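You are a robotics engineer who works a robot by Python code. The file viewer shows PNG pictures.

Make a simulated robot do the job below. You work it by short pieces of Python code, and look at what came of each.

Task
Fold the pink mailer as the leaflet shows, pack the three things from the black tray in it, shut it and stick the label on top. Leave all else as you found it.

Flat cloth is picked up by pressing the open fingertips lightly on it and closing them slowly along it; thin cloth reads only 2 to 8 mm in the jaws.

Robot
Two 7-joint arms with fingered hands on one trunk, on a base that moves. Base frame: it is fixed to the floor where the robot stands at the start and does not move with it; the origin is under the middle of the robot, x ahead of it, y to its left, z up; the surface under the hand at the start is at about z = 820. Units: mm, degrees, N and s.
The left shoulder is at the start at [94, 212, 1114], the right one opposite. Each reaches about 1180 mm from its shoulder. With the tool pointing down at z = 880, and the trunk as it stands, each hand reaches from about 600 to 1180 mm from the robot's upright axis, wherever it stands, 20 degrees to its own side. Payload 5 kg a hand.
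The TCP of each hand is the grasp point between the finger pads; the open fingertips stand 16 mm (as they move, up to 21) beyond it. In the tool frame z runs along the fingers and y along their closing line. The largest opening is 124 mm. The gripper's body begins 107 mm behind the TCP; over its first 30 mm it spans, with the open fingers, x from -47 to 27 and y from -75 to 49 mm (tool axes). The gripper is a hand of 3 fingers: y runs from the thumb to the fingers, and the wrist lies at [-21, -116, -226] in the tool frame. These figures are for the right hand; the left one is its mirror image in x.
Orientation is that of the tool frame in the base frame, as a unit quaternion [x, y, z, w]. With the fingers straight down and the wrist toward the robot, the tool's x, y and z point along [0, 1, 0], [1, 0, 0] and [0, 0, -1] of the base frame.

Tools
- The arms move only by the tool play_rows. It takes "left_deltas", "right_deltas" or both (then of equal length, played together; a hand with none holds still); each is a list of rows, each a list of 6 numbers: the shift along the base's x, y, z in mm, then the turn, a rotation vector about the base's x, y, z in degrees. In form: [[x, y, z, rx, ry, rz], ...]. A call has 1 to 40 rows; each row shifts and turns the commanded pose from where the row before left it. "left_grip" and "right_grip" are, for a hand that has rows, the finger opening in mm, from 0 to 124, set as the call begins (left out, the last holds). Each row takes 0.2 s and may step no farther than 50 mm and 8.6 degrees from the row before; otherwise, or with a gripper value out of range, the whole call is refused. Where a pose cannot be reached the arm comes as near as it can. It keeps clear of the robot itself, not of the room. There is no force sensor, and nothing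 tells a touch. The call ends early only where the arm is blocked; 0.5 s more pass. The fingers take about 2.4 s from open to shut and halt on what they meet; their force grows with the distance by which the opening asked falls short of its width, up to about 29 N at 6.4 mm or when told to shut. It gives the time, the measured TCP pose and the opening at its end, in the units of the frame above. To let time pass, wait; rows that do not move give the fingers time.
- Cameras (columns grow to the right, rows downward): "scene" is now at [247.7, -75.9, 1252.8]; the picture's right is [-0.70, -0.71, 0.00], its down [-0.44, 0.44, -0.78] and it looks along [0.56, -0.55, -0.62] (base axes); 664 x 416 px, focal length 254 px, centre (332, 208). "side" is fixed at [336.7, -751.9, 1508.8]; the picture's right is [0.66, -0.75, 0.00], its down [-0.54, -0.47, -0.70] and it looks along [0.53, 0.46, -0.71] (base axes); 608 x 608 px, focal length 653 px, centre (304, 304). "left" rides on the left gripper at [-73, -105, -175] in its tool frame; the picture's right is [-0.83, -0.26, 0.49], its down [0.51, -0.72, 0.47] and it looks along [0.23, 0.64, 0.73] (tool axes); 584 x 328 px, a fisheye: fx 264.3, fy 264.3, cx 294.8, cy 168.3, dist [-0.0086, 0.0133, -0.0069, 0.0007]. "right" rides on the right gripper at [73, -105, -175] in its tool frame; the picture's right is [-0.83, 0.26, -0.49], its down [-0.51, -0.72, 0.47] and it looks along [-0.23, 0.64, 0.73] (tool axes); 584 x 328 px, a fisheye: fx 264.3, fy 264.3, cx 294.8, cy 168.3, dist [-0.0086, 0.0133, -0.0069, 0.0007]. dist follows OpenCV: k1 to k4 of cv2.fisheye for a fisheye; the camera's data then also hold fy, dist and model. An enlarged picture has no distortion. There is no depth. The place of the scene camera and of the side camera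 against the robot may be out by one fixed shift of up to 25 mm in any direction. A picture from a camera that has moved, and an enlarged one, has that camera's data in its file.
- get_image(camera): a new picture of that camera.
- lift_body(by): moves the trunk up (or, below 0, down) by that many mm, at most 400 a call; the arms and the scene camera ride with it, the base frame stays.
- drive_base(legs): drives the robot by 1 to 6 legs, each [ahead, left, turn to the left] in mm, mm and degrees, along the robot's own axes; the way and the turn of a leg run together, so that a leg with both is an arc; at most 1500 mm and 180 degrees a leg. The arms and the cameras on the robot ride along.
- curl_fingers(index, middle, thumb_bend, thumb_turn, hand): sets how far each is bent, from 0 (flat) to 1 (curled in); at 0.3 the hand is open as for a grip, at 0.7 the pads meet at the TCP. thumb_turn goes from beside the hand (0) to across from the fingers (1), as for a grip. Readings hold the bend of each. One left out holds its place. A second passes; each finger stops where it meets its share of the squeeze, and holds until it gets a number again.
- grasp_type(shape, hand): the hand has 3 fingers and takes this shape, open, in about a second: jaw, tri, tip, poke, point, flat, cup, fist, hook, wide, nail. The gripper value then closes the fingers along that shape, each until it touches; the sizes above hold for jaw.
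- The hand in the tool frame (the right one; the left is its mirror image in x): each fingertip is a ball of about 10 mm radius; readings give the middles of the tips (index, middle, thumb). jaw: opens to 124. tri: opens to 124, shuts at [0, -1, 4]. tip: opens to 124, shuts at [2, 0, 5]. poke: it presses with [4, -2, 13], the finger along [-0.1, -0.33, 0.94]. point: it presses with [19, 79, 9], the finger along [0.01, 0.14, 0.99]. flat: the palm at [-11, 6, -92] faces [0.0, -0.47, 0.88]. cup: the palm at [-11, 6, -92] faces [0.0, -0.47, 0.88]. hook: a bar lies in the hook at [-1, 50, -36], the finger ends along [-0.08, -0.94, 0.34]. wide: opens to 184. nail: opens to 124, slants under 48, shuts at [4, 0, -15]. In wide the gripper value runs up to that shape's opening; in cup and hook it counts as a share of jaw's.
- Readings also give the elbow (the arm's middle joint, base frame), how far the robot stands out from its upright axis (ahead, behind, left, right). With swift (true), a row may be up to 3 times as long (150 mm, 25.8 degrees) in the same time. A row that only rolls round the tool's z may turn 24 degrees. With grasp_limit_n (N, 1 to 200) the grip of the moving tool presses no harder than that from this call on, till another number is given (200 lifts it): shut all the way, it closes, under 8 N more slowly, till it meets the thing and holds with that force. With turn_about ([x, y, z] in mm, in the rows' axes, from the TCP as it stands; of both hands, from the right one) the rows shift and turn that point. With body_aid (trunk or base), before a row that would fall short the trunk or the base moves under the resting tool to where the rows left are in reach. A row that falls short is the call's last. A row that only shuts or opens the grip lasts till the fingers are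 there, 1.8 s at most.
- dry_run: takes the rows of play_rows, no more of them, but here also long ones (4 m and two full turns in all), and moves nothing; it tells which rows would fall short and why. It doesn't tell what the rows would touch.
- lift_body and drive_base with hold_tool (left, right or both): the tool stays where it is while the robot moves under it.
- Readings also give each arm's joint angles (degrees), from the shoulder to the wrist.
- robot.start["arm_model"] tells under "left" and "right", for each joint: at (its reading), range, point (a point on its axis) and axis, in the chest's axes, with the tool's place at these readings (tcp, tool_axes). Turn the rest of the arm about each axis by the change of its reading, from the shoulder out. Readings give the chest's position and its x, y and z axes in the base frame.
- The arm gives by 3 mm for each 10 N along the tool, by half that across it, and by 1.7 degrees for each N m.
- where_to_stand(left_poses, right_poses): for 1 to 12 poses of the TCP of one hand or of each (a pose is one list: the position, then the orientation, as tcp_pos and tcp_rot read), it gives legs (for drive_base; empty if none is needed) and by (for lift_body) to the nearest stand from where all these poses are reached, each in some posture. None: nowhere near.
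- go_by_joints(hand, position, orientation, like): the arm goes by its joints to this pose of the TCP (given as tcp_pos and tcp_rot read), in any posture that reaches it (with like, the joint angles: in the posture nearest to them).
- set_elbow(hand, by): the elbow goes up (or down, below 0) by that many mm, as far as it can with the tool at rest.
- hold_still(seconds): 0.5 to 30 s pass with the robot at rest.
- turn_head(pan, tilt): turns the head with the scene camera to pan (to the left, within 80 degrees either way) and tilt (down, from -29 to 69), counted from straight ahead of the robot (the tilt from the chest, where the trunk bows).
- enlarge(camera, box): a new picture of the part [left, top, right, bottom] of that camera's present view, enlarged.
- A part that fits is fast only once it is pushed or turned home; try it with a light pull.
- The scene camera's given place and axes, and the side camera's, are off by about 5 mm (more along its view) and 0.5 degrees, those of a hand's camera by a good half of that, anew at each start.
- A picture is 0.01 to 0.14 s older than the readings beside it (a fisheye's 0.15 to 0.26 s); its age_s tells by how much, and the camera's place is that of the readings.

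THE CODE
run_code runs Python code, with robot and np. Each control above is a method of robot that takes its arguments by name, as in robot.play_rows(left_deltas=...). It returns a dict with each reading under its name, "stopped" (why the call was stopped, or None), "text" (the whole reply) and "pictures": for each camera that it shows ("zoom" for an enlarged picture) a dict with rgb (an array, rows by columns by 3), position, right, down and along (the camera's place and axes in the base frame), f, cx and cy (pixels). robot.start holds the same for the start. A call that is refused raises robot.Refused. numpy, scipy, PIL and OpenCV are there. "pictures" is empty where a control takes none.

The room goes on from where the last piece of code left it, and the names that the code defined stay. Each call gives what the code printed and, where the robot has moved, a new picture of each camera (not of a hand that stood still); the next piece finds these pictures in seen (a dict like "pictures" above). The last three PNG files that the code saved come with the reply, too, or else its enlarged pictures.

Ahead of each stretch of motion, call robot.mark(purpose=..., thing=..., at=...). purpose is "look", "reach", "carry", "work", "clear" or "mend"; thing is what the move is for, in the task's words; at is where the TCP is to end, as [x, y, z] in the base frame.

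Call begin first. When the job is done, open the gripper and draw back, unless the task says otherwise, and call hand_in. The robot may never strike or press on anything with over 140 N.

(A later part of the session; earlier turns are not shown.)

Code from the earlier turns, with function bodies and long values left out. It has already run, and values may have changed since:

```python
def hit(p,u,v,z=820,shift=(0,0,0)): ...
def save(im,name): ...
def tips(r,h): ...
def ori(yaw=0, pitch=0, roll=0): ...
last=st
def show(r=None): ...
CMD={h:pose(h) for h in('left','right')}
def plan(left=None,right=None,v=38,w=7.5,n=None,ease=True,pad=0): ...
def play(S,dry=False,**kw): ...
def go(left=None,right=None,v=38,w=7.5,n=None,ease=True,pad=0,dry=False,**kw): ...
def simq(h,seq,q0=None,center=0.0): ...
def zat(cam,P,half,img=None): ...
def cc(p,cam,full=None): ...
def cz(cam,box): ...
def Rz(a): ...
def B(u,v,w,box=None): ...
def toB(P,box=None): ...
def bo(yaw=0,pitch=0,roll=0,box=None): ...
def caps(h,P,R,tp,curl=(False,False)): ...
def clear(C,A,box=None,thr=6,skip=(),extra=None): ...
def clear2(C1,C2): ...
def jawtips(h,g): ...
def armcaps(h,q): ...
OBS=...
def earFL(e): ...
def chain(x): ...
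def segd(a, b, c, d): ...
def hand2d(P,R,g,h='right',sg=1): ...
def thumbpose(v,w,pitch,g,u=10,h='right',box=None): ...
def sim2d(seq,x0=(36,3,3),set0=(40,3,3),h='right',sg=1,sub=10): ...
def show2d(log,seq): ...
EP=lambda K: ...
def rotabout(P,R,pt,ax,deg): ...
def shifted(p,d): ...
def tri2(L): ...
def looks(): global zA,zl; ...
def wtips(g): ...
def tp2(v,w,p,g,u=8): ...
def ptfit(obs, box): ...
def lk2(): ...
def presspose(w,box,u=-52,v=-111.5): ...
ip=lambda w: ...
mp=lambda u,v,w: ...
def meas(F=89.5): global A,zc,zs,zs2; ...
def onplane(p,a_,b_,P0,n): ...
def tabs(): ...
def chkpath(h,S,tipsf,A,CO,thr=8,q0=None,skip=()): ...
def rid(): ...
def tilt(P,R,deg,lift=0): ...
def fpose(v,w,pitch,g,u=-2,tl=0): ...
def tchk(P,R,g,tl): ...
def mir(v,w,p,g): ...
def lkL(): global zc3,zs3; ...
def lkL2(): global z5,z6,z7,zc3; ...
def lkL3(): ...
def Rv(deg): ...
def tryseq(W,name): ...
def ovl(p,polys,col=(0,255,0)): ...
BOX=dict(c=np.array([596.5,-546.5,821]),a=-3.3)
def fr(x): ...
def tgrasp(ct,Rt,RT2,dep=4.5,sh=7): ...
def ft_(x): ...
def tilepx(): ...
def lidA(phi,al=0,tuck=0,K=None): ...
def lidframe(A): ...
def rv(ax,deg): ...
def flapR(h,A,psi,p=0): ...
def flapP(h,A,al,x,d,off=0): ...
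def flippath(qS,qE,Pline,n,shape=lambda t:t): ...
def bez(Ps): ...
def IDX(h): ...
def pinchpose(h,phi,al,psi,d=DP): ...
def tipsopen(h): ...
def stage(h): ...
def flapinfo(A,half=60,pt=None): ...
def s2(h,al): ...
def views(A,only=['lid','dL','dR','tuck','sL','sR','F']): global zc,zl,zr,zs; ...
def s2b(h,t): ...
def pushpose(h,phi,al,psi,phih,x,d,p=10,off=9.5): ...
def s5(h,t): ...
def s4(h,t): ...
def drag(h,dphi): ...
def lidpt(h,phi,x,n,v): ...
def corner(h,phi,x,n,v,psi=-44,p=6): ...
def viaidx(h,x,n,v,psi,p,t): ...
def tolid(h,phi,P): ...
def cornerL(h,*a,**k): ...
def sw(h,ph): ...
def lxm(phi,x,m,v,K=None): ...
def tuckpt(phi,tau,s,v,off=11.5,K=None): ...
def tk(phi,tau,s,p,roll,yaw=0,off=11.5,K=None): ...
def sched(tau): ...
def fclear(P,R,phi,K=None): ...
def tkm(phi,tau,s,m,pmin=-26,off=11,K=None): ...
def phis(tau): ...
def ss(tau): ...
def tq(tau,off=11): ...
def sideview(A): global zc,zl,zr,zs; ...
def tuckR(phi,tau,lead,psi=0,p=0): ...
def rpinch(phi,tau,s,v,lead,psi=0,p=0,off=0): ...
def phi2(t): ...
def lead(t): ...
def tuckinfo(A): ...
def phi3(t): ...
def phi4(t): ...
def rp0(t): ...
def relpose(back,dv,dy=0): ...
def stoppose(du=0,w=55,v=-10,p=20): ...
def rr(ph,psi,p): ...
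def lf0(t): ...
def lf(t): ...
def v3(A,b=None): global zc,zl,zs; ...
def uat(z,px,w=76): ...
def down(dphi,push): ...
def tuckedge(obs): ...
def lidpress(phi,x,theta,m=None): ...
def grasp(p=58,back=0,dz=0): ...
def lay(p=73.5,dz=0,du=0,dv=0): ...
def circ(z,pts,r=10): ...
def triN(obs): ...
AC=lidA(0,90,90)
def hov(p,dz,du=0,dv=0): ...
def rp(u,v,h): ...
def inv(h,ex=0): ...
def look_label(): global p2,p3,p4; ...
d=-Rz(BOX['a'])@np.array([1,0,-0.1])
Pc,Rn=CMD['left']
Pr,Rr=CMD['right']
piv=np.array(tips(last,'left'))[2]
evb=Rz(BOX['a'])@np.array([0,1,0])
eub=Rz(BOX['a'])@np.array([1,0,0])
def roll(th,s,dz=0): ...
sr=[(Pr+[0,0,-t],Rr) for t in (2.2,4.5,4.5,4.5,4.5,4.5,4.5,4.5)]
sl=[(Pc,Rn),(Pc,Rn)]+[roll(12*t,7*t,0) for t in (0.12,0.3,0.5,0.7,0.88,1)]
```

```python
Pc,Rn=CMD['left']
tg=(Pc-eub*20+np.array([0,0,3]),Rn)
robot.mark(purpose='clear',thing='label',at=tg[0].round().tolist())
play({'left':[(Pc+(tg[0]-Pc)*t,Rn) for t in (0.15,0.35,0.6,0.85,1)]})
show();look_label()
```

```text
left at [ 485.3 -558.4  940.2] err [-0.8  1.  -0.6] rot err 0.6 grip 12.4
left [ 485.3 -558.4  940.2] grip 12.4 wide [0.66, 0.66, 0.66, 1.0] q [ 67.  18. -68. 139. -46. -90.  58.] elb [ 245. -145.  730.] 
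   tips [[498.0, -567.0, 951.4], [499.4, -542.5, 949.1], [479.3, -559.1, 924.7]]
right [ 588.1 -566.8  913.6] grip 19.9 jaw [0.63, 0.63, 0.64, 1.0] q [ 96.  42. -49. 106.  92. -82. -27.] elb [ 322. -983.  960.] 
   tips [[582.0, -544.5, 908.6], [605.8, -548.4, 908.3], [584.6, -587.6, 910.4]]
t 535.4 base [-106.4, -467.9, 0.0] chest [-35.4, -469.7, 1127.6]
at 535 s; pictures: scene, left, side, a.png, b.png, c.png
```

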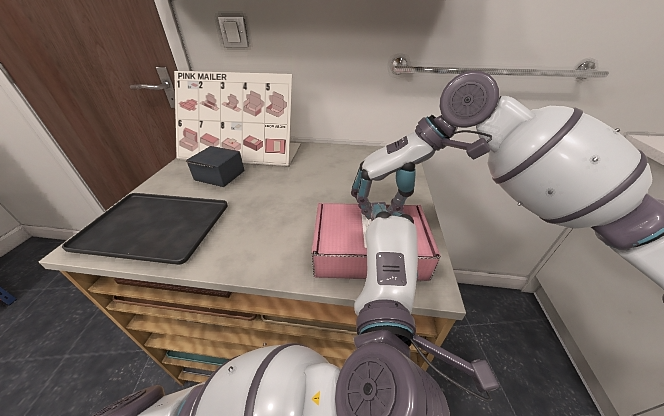

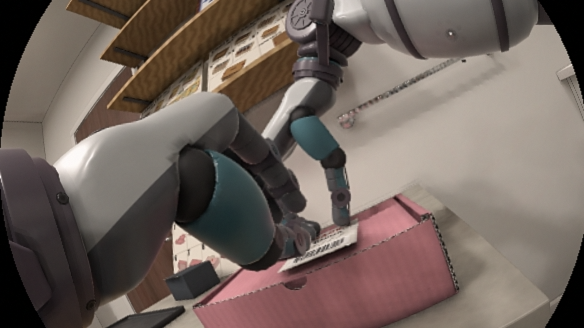

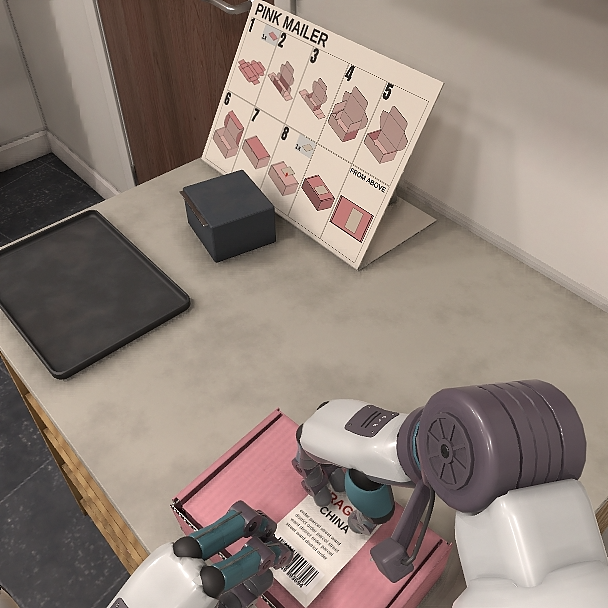

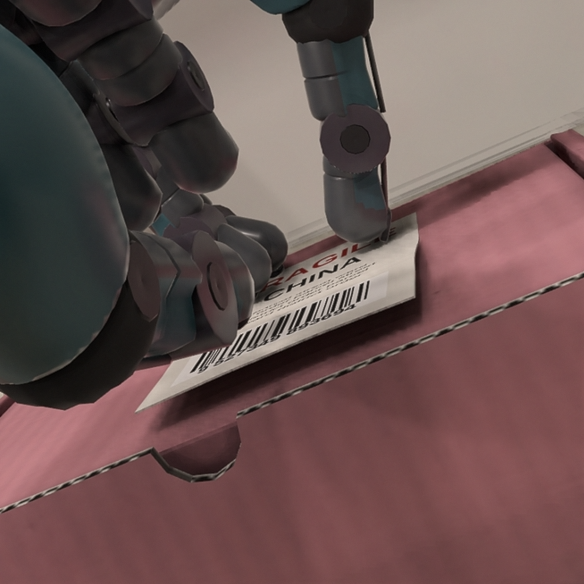

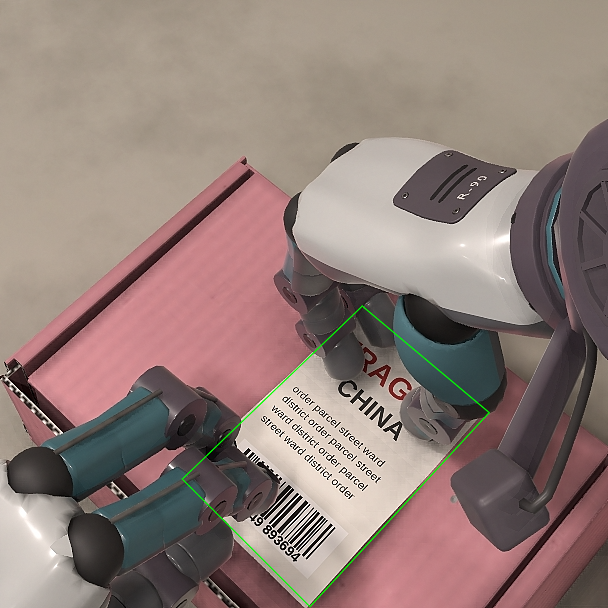

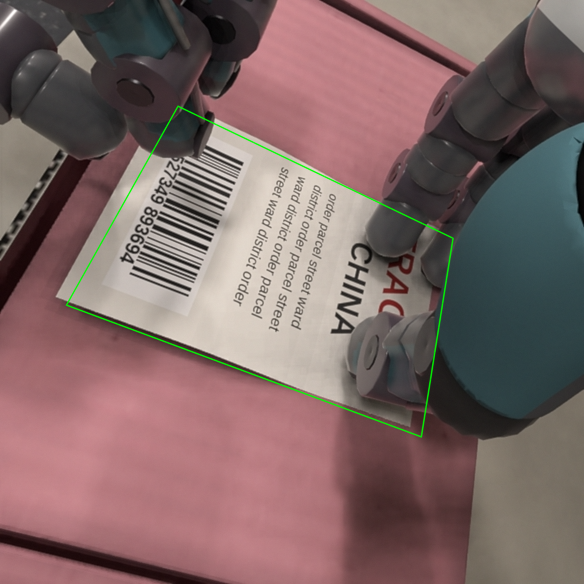

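```python
Pc,Rn=CMD['left'];Pr,Rr=CMD['right']
Lw=[(Pc+np.array([8,45,38]),Rn),(np.array([560,-380,1010.]),ori(-6,52,0)),(np.array([650,-250,1030.]),ori(-6,48,0))]
SL=plan(left=Lw,v=34)['left'];print(len(SL))
def hop(u0,u1,h0,h1,hold=4):
    return [rp(u0,-22,h0+0.55*(8-h0)),rp(u0-1,-22,9),rp(u0+(u1-u0)*0.35,-22,15),rp(u0+(u1-u0)*0.8,-22,14),rp(u1,-22,8),rp(u1,-22,1),rp(u1,-22,h1+3)]+[rp(u1,-22,h1)]*hold
SR=[(Pr,Rr)]+hop(36,-2,-9.5,-7.5,4)
n=max(len(SL),len(SR));SL+= [SL[-1]]*(n-len(SL));SR+=[SR[-1]]*(n-len(SR))
for a,b,s in zip(SL,SR,simq('left',SL)):
    Cl=caps('left',*a,jawtips('left',30));Cr=caps('right',*b,jawtips('right',22))
    print(clear2(Cl,Cr),clear(Cl+armcaps('left',s[0]),AC,thr=15,extra=OBS),np.round(s[0]),round(s[1],1),round(s[2]))
play({'left':SL,'right':SR},dry=True)
```

```text
13
(58, 'middletip', 'index1') {} [ 68.  18. -67. 140. -45. -91.  58.] 0.0 4
(52, 'indextip', 'palm') {} [ 69.  20. -64. 142. -42. -91.  56.] 0.0 2
(45, 'indextip', 'palm') {} [ 70.  23. -61. 144. -37. -90.  56.] 0.0 0
(39, 'indextip', 'palm') {} [ 71.  27. -57. 144. -31. -88.  56.] 10.3 0
(49, 'index2', 'palm') {} [ 71.  31. -53. 144. -25. -86.  56.] 16.6 0
(75, 'index2', 'palm') {} [ 72.  36. -49. 144. -19. -83.  57.] 17.7 0
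(106, 'indextip', 'palm') {} [ 72.  40. -46. 144. -13. -80.  57.] 13.5 0
(135, 'indextip', 'palm') {} [ 73.  44. -42. 144.  -8. -77.  58.] 0.0 0
(164, 'indextip', 'palm') {} [ 73.  48. -40. 142.  -4. -73.  59.] 0.0 2
(192, 'cam', 'palm') {} [ 73.  51. -37. 140.   0. -69.  59.] 0.0 4
(201, 'cam', 'palm') {} [ 73.  54. -36. 137.   4. -65.  59.] 0.0 7
(213, 'cam', 'palm') {} [ 74.  56. -34. 135.   7. -62.  59.] 0.0 9
(220, 'cam', 'palm') {} [ 74.  57. -34. 133.   9. -61.  59.] 0.0 11
left hand would fall short: row 3, 4, 5, 6, 7 (row 3: joint 4 at its end (1 is at the shoulder); short by 6.0 mm and 0.0 degrees; another posture of the arm reaches the last pose; with body_aid the robot looks for a place from which the rows are in reach)
left fingertips at the last pose, as now bent (base frame): [[663.0, -259.0, 1038.0], [666.0, -235.0, 1038.0], [641.0, -248.0, 1014.0]]
right fingertips at the last pose, as now bent (base frame): [[545.0, -542.0, 902.0], [570.0, -545.0, 902.0], [548.0, -585.0, 903.0]]
at 535 s; pictures: scene, side
```

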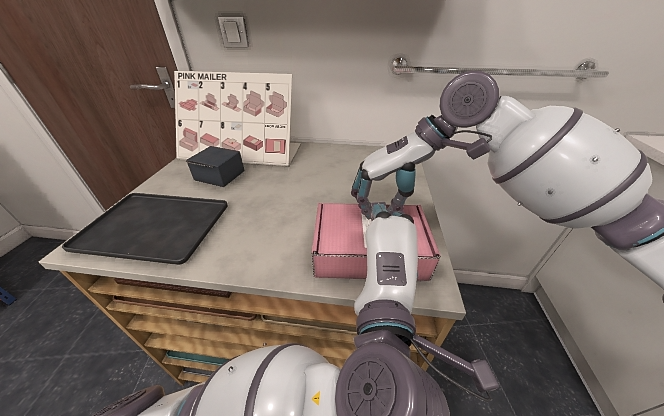

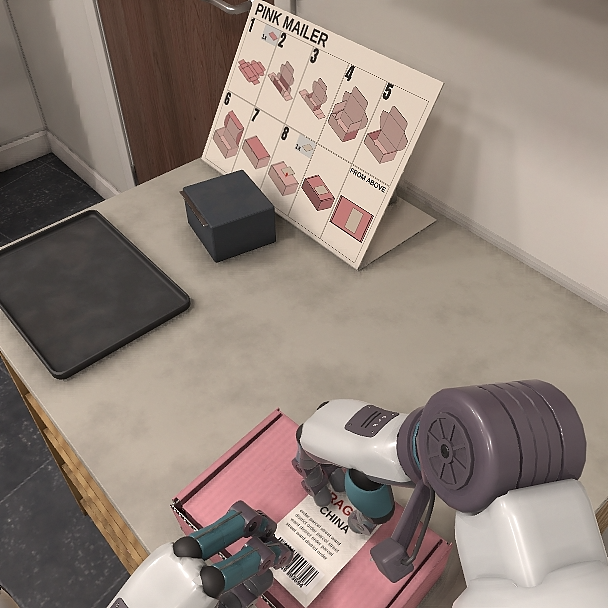

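```python
Lw=[(Pc+np.array([24,58,24]),ori(-7,55,0)),(np.array([600,-385,985.]),ori(-10,52,0)),(np.array([690,-250,1015.]),ori(-10,48,0))]
SL=plan(left=Lw,v=34)['left'];print(len(SL))
SR=[(Pr,Rr)]*3+hop(36,-2,-9.5,-7.5,4)
n=max(len(SL),len(SR));SL+= [SL[-1]]*(n-len(SL));SR+=[SR[-1]]*(n-len(SR))
ok=True
for a,b,s in zip(SL,SR,simq('left',SL)):
    Cl=caps('left',*a,jawtips('left',30));Cr=caps('right',*b,jawtips('right',22))
    print(clear2(Cl,Cr),clear(Cl+armcaps('left',s[0]),AC,thr=15,extra=OBS),np.round(s[0]),round(s[1],1),round(s[2]))
r=play({'left':SL,'right':SR},dry=True)
```

```text
14
(55, 'middletip', 'index1') {'thumbtip-F': 13, 'thumbtip-lid': 11, 'thumbtip-tuck': 11} [ 68.  19. -67. 140. -44. -90.  58.] 0.0 4
(46, 'indextip', 'palm') {} [ 69.  23. -64. 141. -39. -88.  57.] 0.0 3
(36, 'indextip', 'palm') {} [ 71.  27. -61. 143. -33. -86.  56.] 0.0 1
(36, 'indextip', 'palm') {} [ 71.  31. -57. 143. -28. -83.  58.] 0.0 1
(46, 'index2', 'palm') {} [ 72.  35. -54. 143. -23. -79.  59.] 0.0 1
(63, 'index2', 'palm') {} [ 73.  38. -52. 142. -18. -76.  60.] 0.0 2
(89, 'index2', 'palm') {} [ 73.  42. -49. 140. -14. -72.  61.] 0.0 4
(117, 'index2', 'palm') {} [ 74.  46. -47. 139.  -9. -68.  62.] 0.0 5
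(146, 'index2', 'palm') {} [ 74.  49. -45. 137.  -6. -65.  62.] 0.0 7
(167, 'cam', 'palm') {} [ 75.  51. -43. 135.  -2. -62.  63.] 0.0 9
(179, 'cam', 'palm') {} [ 76.  54. -42. 133.   2. -58.  62.] 0.0 11
(193, 'cam', 'palm') {} [ 77.  56. -41. 130.   5. -55.  62.] 0.0 14
(208, 'cam', 'palm') {} [ 78.  58. -41. 128.   9. -52.  61.] 0.0 16
(217, 'cam', 'palm') {} [ 79.  59. -41. 127.  10. -51.  61.] 0.0 17
every row is in reach
left fingertips at the last pose, as now bent (base frame): [[703.0, -260.0, 1023.0], [707.0, -236.0, 1023.0], [681.0, -248.0, 1000.0]]
right fingertips at the last pose, as now bent (base frame): [[545.0, -542.0, 902.0], [570.0, -545.0, 902.0], [548.0, -585.0, 903.0]]
at 535 s; pictures: scene, side
```

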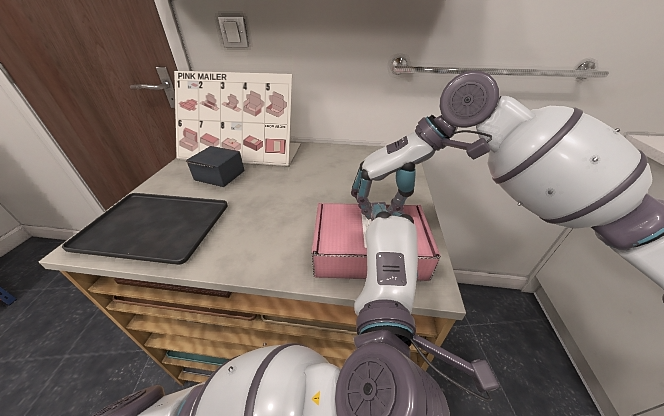

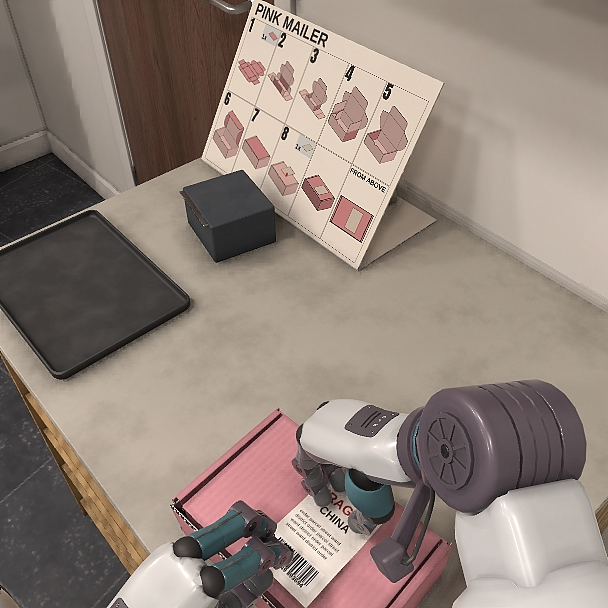

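```python
robot.mark(purpose='work',thing='label',at=SR[-1][0].round().tolist())
play({'left':SL,'right':SR})
show()
TG=[B(57.2,17.8,77.5),B(57.2,-58.3,77.5),B(-57.2,-58.3,76),B(-57.2,17.8,76)]
p1=cz('scene',[300,170,460,290]);p2=cz('side',[170,360,440,608]);p3=zat('right',B(0,-20,80),110)
save(p1['rgb'],'a.png');save(ovl(p2,[TG]),'b.png');save(ovl(p3,[TG]),'c.png')
```

```text
left at [ 690.8 -250.  1014.4] err [ 0.8  0.  -0.6] rot err 0.5 grip 12.5
right at [ 551.4 -565.3  912.9] err [-0.6  0.8  6.9] rot err 0.5 grip 22.0
left [ 690.8 -250.  1014.4] grip 12.5 wide [0.66, 0.66, 0.66, 1.0] q [ 79.  59. -40. 127.  11. -50.  60.] elb [186. 137. 944.] 
   tips [[703.6, -261.0, 1023.0], [707.8, -236.7, 1022.5], [682.9, -248.5, 999.8]]
right [ 551.4 -565.3  912.9] grip 22.0 jaw [0.63, 0.63, 0.63, 1.0] q [ 95.  45. -49. 112.  92. -81. -24.] elb [ 308. -998.  960.] 
   tips [[545.5, -544.2, 908.5], [568.3, -547.7, 907.6], [548.8, -587.4, 908.6]]
t 539.6 base [-106.4, -467.9, 0.0] chest [-34.3, -470.3, 1128.2]
at 540 s; pictures: scene, right, left, side, a.png, b.png, c.png
```

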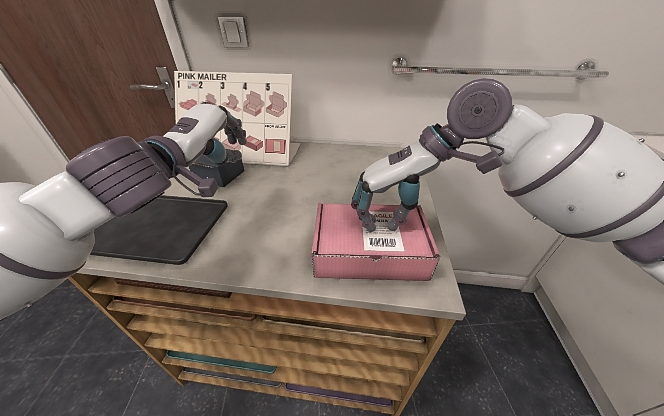

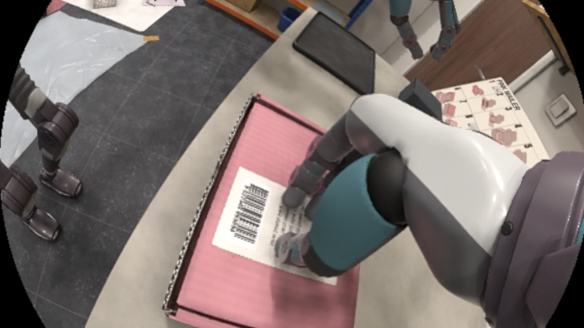

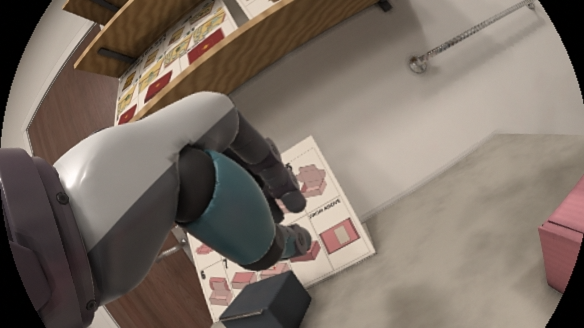

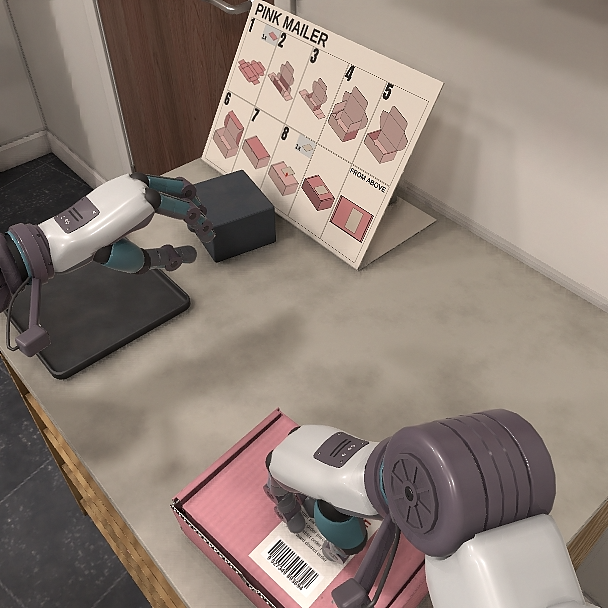

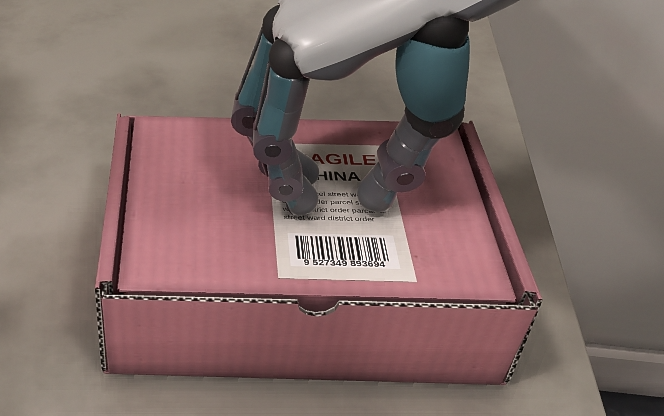

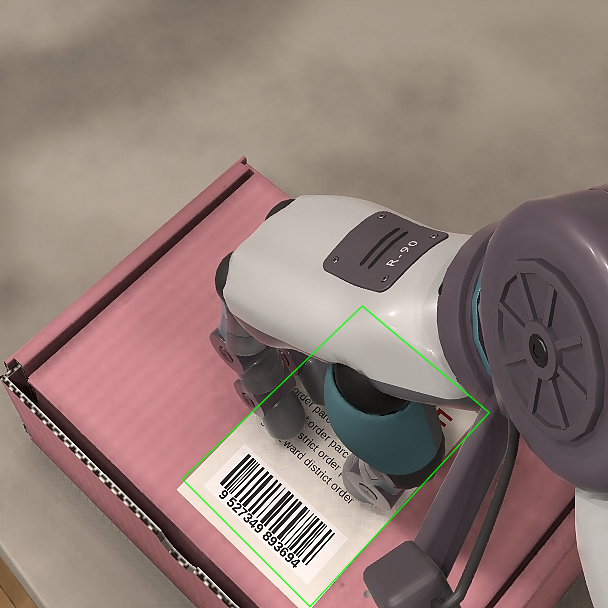

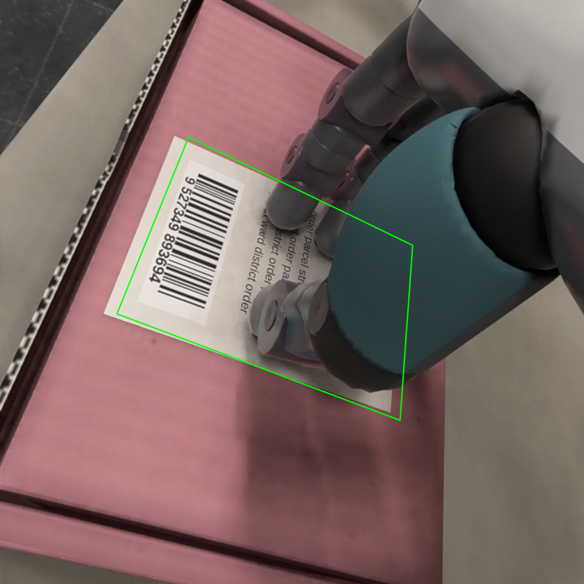

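```python
SR=hop(-2,-44,-7.5,-8,4)
robot.mark(purpose='work',thing='label',at=SR[-1][0].round().tolist())
play({'right':SR})
show()
p1=cz('scene',[300,170,460,290]);p2=cz('side',[170,360,440,608]);p3=zat('right',B(-20,-20,80),110)
save(p1['rgb'],'a.png');save(ovl(p2,[TG]),'b.png');save(ovl(p3,[TG]),'c.png')
```

```text
right at [ 508.2 -561.1  909.3] err [-1.8  2.8  3.8] rot err 0.5 grip 23.0
left [ 691.  -249.8 1014.3] grip 12.5 wide [0.66, 0.66, 0.66, 1.0] q [ 79.  59. -40. 127.  11. -50.  60.] elb [185. 143. 943.] 
   tips [[703.8, -260.8, 1022.9], [708.0, -236.5, 1022.4], [683.1, -248.3, 999.7]]
right [ 508.2 -561.1  909.3] grip 23.0 jaw [0.63, 0.63, 0.63, 1.0] q [ 93.  47. -48. 118.  92. -80. -20.] elb [  288. -1013.   955.] 
   tips [[502.3, -539.9, 904.9], [525.5, -542.3, 903.9], [504.3, -582.6, 906.0]]
t 541.9 base [-106.4, -467.9, 0.0] chest [-34.2, -470.2, 1128.2]
at 542 s; pictures: scene, right, side, a.png, b.png, c.png
```

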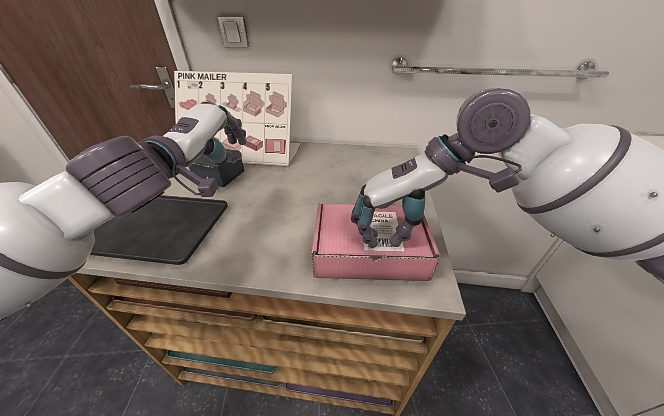

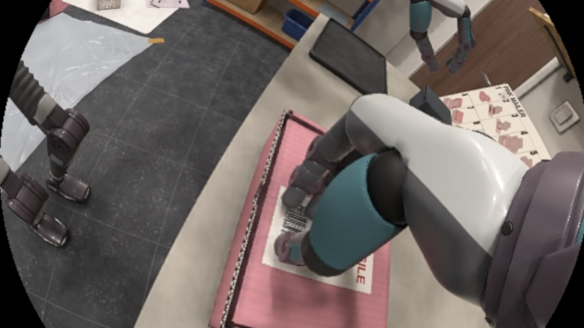

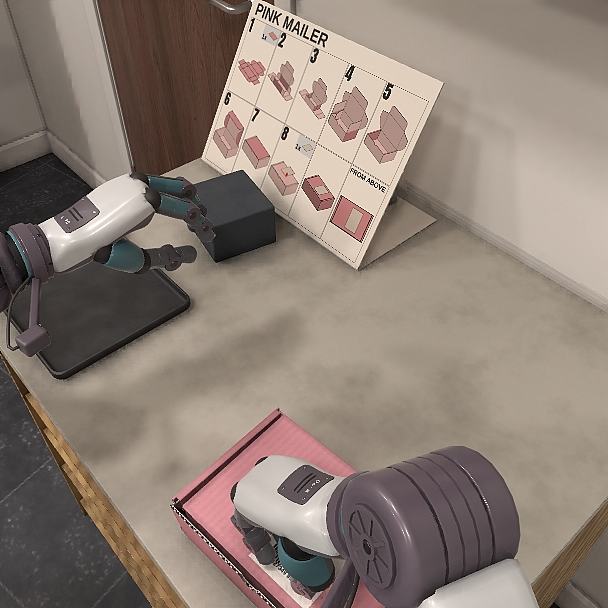

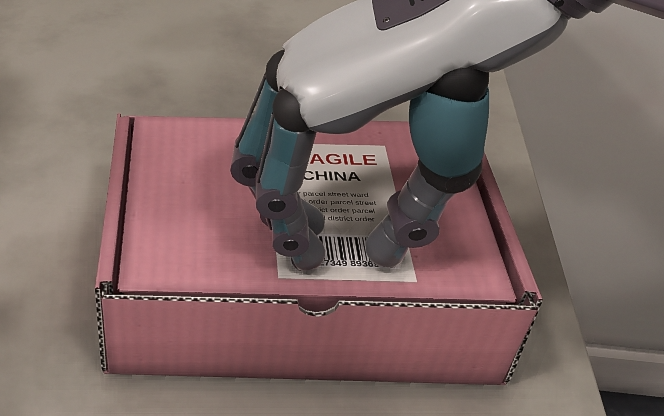

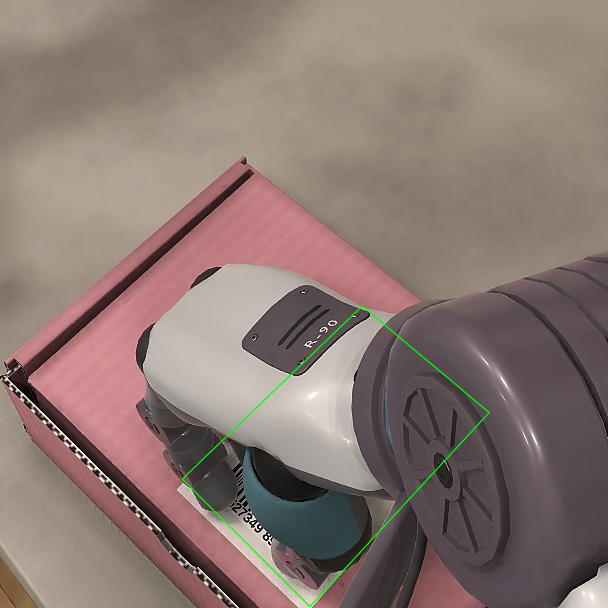

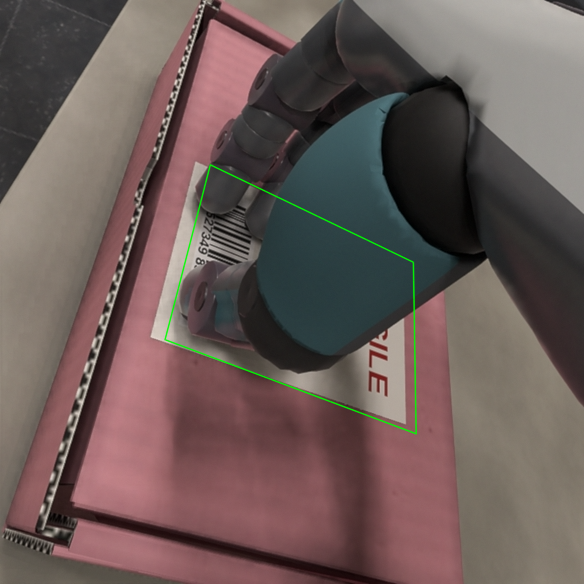

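```python
hh=lambda u:-8.7+(u+44)*4.4/80
SR=[rp(u,-22-1.5*min(1,(u+44)/20),hh(u)) for u in (-42,-37,-30,-22,-14,-6,2,10,18,25,31,34)]
robot.mark(purpose='work',thing='label',at=SR[-1][0].round().tolist())
play({'right':SR})
show()
p1=cz('scene',[300,170,460,290]);p2=cz('side',[170,360,440,608]);p3=zat('right',B(0,-20,80),110)
save(p1['rgb'],'a.png');save(ovl(p2,[TG]),'b.png');save(ovl(p3,[TG]),'c.png')
```

```text
right at [ 585.8 -566.6  913.6] err [-2.   2.8  4.5] rot err 0.5 grip 23.5
left [ 690.9 -249.6 1014.6] grip 12.5 wide [0.66, 0.66, 0.66, 1.0] q [ 79.  59. -40. 127.  11. -51.  60.] elb [186. 140. 943.] 
   tips [[703.7, -260.6, 1023.2], [707.9, -236.3, 1022.7], [683.0, -248.1, 1000.0]]
right [ 585.8 -566.6  913.6] grip 23.5 jaw [0.63, 0.63, 0.62, 1.0] q [ 96.  43. -49. 106.  93. -82. -27.] elb [ 320. -988.  962.] 
   tips [[579.9, -545.4, 909.3], [603.9, -548.9, 908.9], [583.6, -588.7, 910.5]]
t 544.8 base [-106.4, -467.9, 0.0] chest [-34.4, -469.2, 1126.8]
at 545 s; pictures: scene, right, side, a.png, b.png, c.png
```

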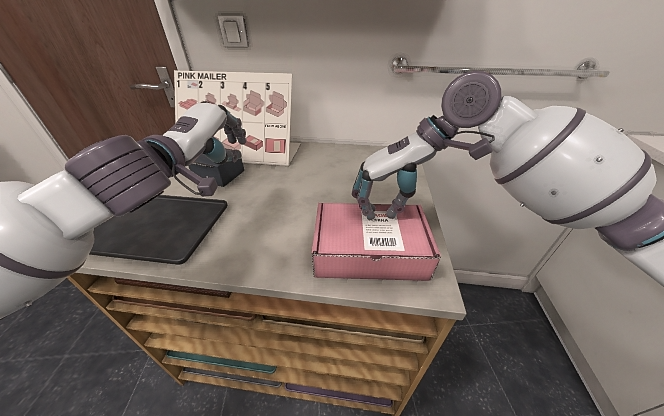

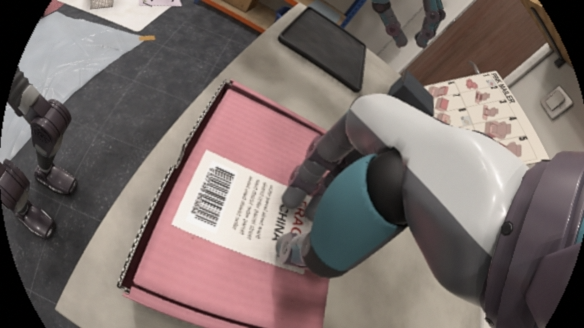

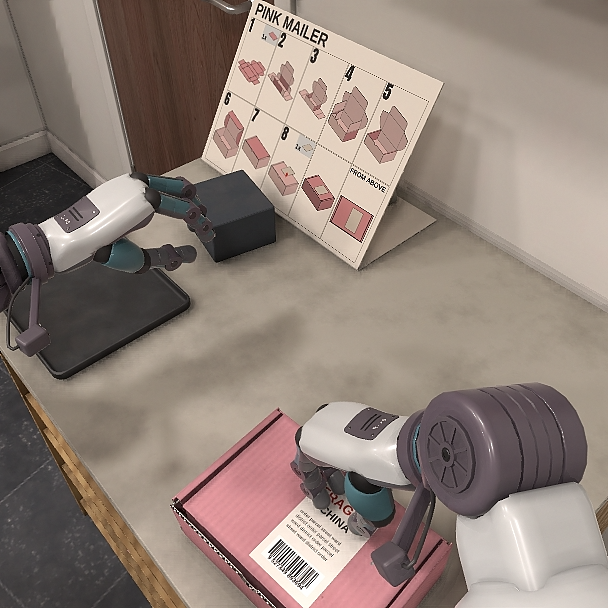

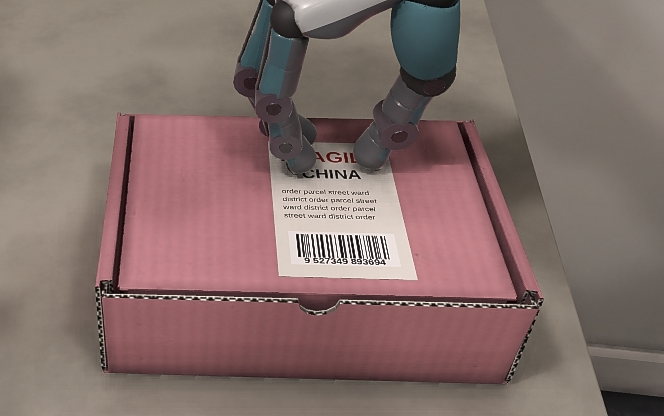

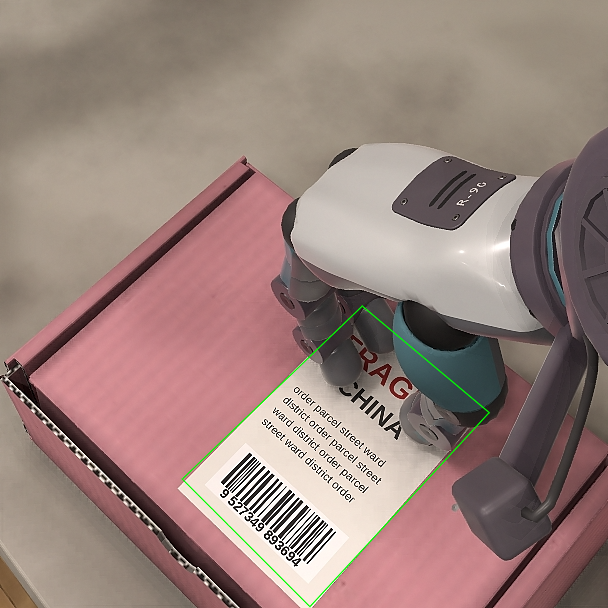

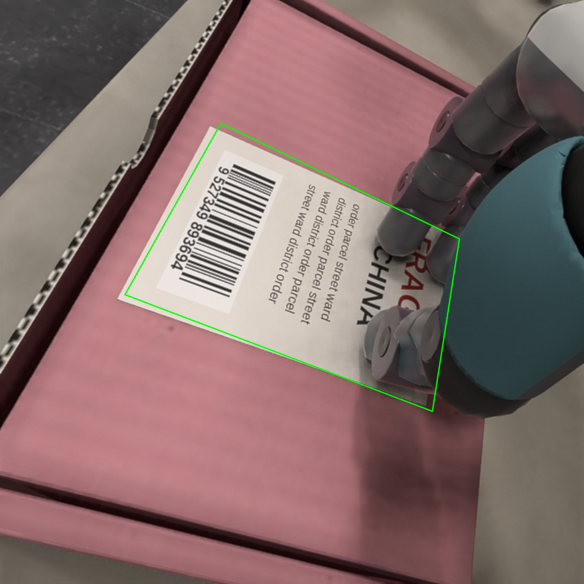

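```python
SR=[rp(u,-22.5,hh(u)) for u in (34,34,31,25,17,8,-1,-10,-19,-28,-36,-42,-45)]
robot.mark(purpose='work',thing='label',at=SR[-1][0].round().tolist())
play({'right':SR},right_grip=3)
show()
p1=cz('scene',[300,170,460,290]);p2=cz('side',[170,360,440,608]);p3=zat('right',B(-20,-20,80),110)
save(p1['rgb'],'a.png');save(ovl(p3,[TG]),'c.png')
```

```text
right at [ 510.1 -561.8  908.2] err [1.1 2.6 3.5] rot err 0.4 grip 2.1
left [ 691.3 -249.8 1014.3] grip 12.5 wide [0.66, 0.66, 0.66, 1.0] q [ 79.  59. -40. 127.  11. -51.  60.] elb [188. 142. 944.] 
   tips [[704.1, -260.8, 1022.9], [708.3, -236.5, 1022.5], [683.4, -248.2, 999.7]]
right [ 510.1 -561.8  908.2] grip 2.1 jaw [0.71, 0.7, 0.72, 1.0] q [ 93.  48. -48. 118.  92. -80. -20.] elb [  286. -1015.   959.] 
   tips [[502.8, -552.7, 903.2], [527.7, -552.3, 904.4], [511.6, -567.8, 906.8]]
t 548.0 base [-106.5, -467.9, 0.0] chest [-33.9, -469.3, 1126.4]
at 548 s; pictures: scene, right, side, a.png, c.png
```

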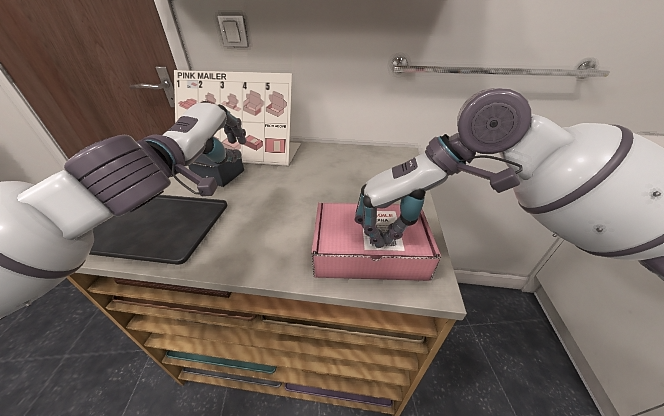

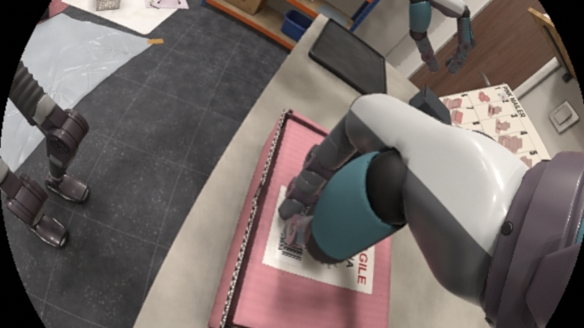

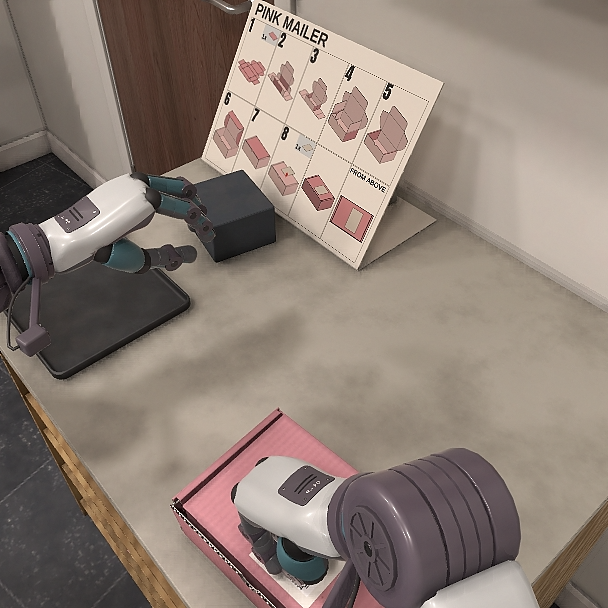

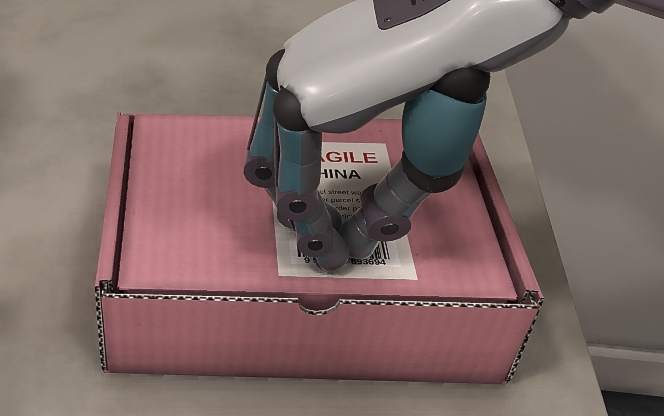

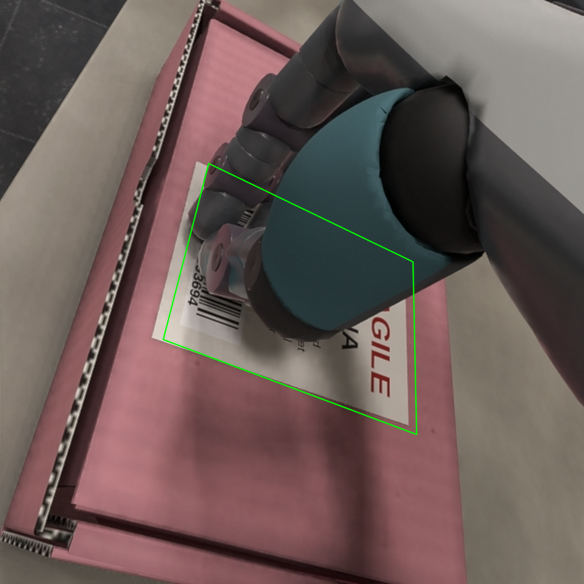

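```python
pf=cc(robot.get_image(camera='scene')['pictures']['scene'],'scene')
print('cabinet base',hit(pf,530,290,0).round(),hit(pf,585,410,0).round(),'top corner at z=850',hit(pf,624,140,850).round())
Pr,Rr=CMD['right']
Rw=[(Pr+np.array([0,0,45]),Rr),(np.array([560,-665,1035.]),bo(72,8,0))]
SR=plan(right=Rw,v=24)['right']
for b,s in zip(SR,simq('right',SR)): print(b[0].round(),np.round(s[0]),round(s[1],1),round(s[2]),s[3].round())
```

```text
cabinet base [ 1002. -1579.     0.] [  457. -1465.     0.] top corner at z=850 [ 1098. -1594.   850.]
[ 509. -564.  914.] [ 94.  48. -48. 119.  92. -80. -19.] 0.0 25 [  287. -1018.   961.]
[ 509. -564.  933.] [ 95.  48. -48. 118.  94. -81. -18.] 0.0 26 [  293. -1016.   969.]
[ 511. -568.  953.] [ 97.  48. -47. 118.  95. -82. -18.] 0.0 26 [  297. -1016.   977.]
[ 519. -583.  966.] [ 97.  49. -45. 117.  96. -82. -18.] 0.0 27 [  289. -1026.   983.]
[ 526. -599.  979.] [ 97.  51. -44. 117.  97. -81. -18.] 0.0 27 [  281. -1035.   988.]
[ 534. -614.  992.] [ 97.  52. -42. 116.  98. -81. -18.] 0.0 28 [  273. -1043.   994.]
[ 542. -630. 1005.] [ 97.  53. -41. 115.  99. -80. -18.] 0.0 29 [  266. -1050.   999.]
[ 550. -645. 1018.] [ 97.  55. -40. 114. 100. -80. -18.] 0.0 30 [  259. -1057.  1004.]
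[ 556. -658. 1029.] [ 97.  55. -39. 113. 101. -80. -18.] 0.0 31 [  253. -1062.  1008.]
[ 560. -665. 1035.] [ 98.  56. -38. 112. 101. -79. -18.] 0.0 32 [  250. -1065.  1010.]
at 548 s; pictures: none, as the robot has not moved
```

```python
robot.mark(purpose='clear',thing='pink mailer',at=SR[-1][0].round().tolist())
play({'right':SR,'left':[CMD['left']]*len(SR)},right_grip=90,left_grip=90)
show()
p1=cz('scene',[295,180,455,295]);p2=cz('side',[160,380,470,608]);p3=zat('right',B(0,0,70),105)
save(p1['rgb'],'a.png');save(p2['rgb'],'b.png');save(p3['rgb'],'c.png')
```

```text
right at [ 559.2 -662.5 1036.1] err [-0.8  2.5  1.1] rot err 0.4 grip 91.3
left at [ 690.1 -249.9 1016.8] err [0.1 0.1 1.8] rot err 0.5 grip 91.0
left [ 690.1 -249.9 1016.8] grip 91.0 wide [0.41, 0.41, 0.41, 0.99] q [ 79.  60. -41. 127.  11. -51.  60.] elb [190. 143. 950.] 
   tips [[728.7, -264.9, 1054.0], [733.5, -242.4, 1054.7], [655.9, -243.2, 972.7]]
right [ 559.2 -662.5 1036.1] grip 91.3 jaw [0.41, 0.41, 0.41, 0.99] q [ 98.  56. -38. 112. 101. -80. -18.] elb [  254. -1064.  1008.] 
   tips [[570.4, -607.6, 1038.5], [594.0, -617.9, 1038.0], [539.1, -714.0, 1025.0]]
t 551.3 base [-106.5, -467.9, 0.0] chest [-32.0, -470.1, 1127.9]
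at 551 s; pictures: scene, right, left, side, a.png, b.png, c.png
```

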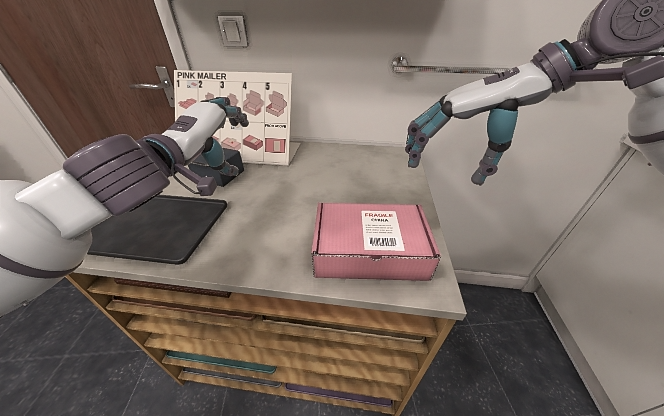

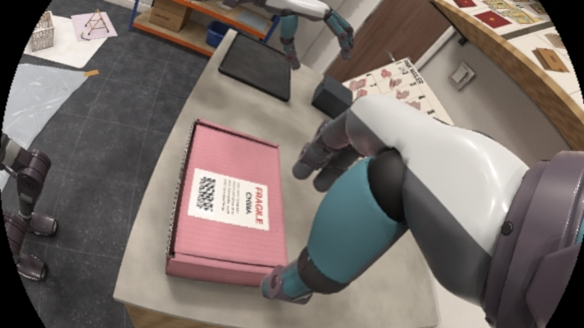

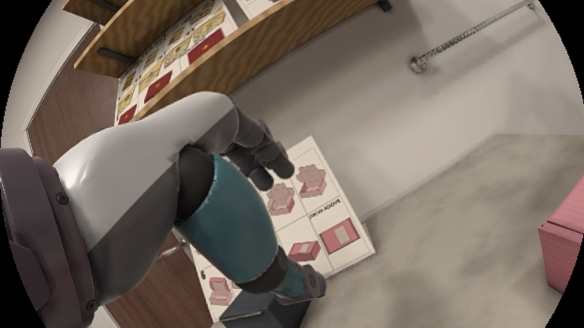

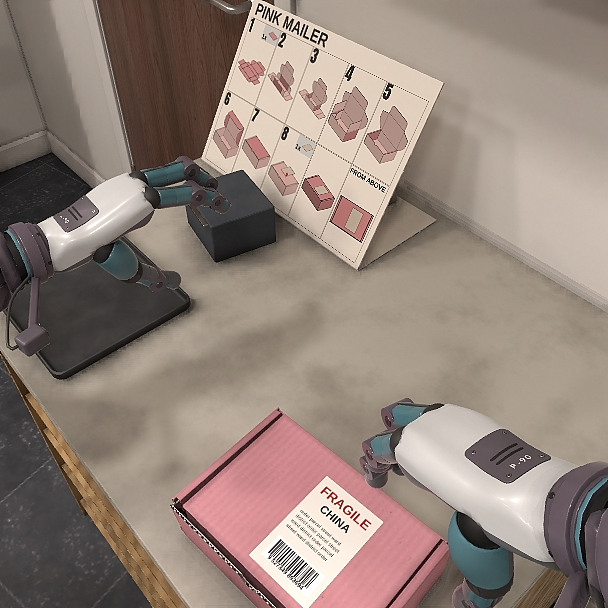

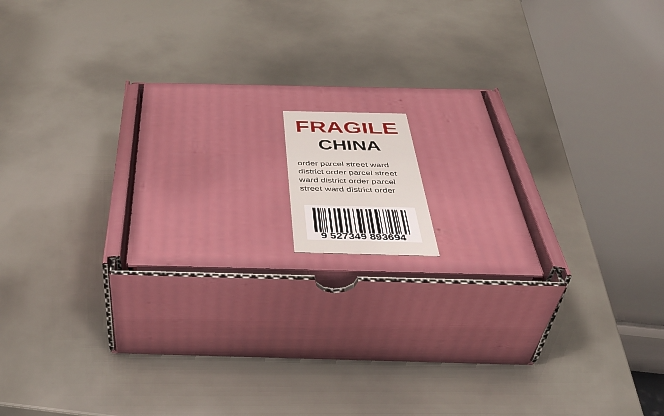

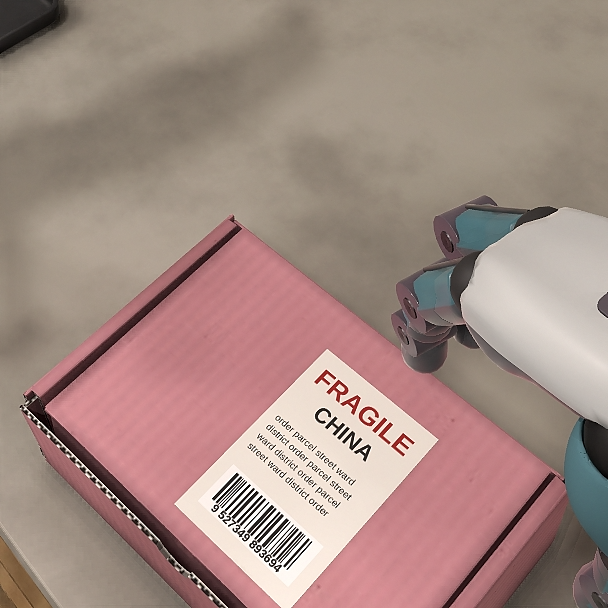

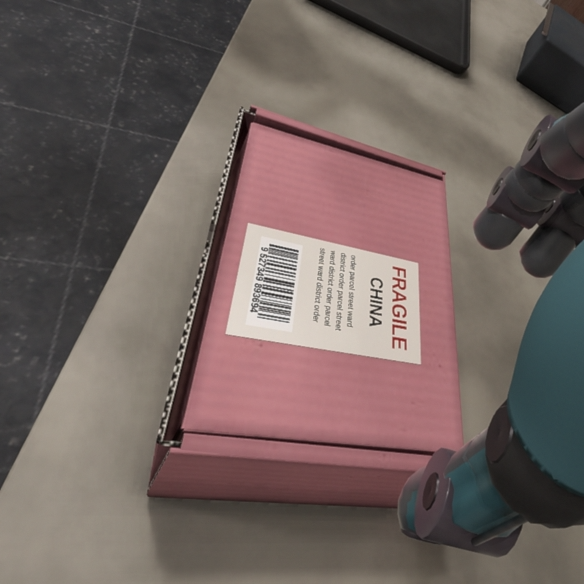

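```python
obs={'labFL':[(p1,(283,111)),(p2,(328,349)),(p3,(418,263))],'labFR':[(p1,(405,114)),(p2,(438,440)),(p3,(420,363))],'labNL':[(p1,(294,252)),(p2,(175,502)),(p3,(248,223))],'labNR':[(p1,(440,256)),(p3,(226,333))],
'lidBL':[(p1,(143,84)),(p2,(241,229)),(p3,(442,180))],'lidFL':[(p1,(128,266)),(p2,(47,410)),(p3,(251,123))],'lidFR':[(p1,(544,276)),(p3,(183,429))],'lidBR':[(p1,(481,91)),(p2,(555,475))]}
Q={}
for k,o in obs.items():
    X,e=triN(o);Q[k]=toB(X);print(k,Q[k].round(1),e)
lc=np.mean([Q[k] for k in Q if k.startswith('lab')],0);dc=np.mean([Q[k] for k in Q if k.startswith('lid')],0);print('label centre from lid centre',(lc-dc).round(1))
a=robot.start['pictures']['side']['rgb'];b=robot.get_image(camera='side')['pictures']['side']['rgb']
save(np.hstack([a,b]),'a.png')
save(cz('side',[240,150,400,290])['rgb'],'b.png')
```

```text
labFL [50.7 16.8 79.8] [2.2, 1.2, 1.0]
labFR [ 51.3 -57.9  80. ] [2.4, 1.2, 1.2]
labNL [-61.6  15.3  75.2] [2.5, 1.8, 0.7]
labNR [-61.4 -60.9  75.9] [2.3, 2.3]
lidBL [ 72.9 105.3  80. ] [1.5, 1.0, 0.6]
lidFL [-74.  101.3  73.1] [2.0, 1.1, 1.2]
lidFR [ -70.5 -112.1   73.7] [2.6, 2.6]
lidBR [  78.8 -110.9   77.2] [1.2, 1.2]
label centre from lid centre [ -7.1 -17.6   1.7]
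at 551 s; pictures: a.png, b.png
```

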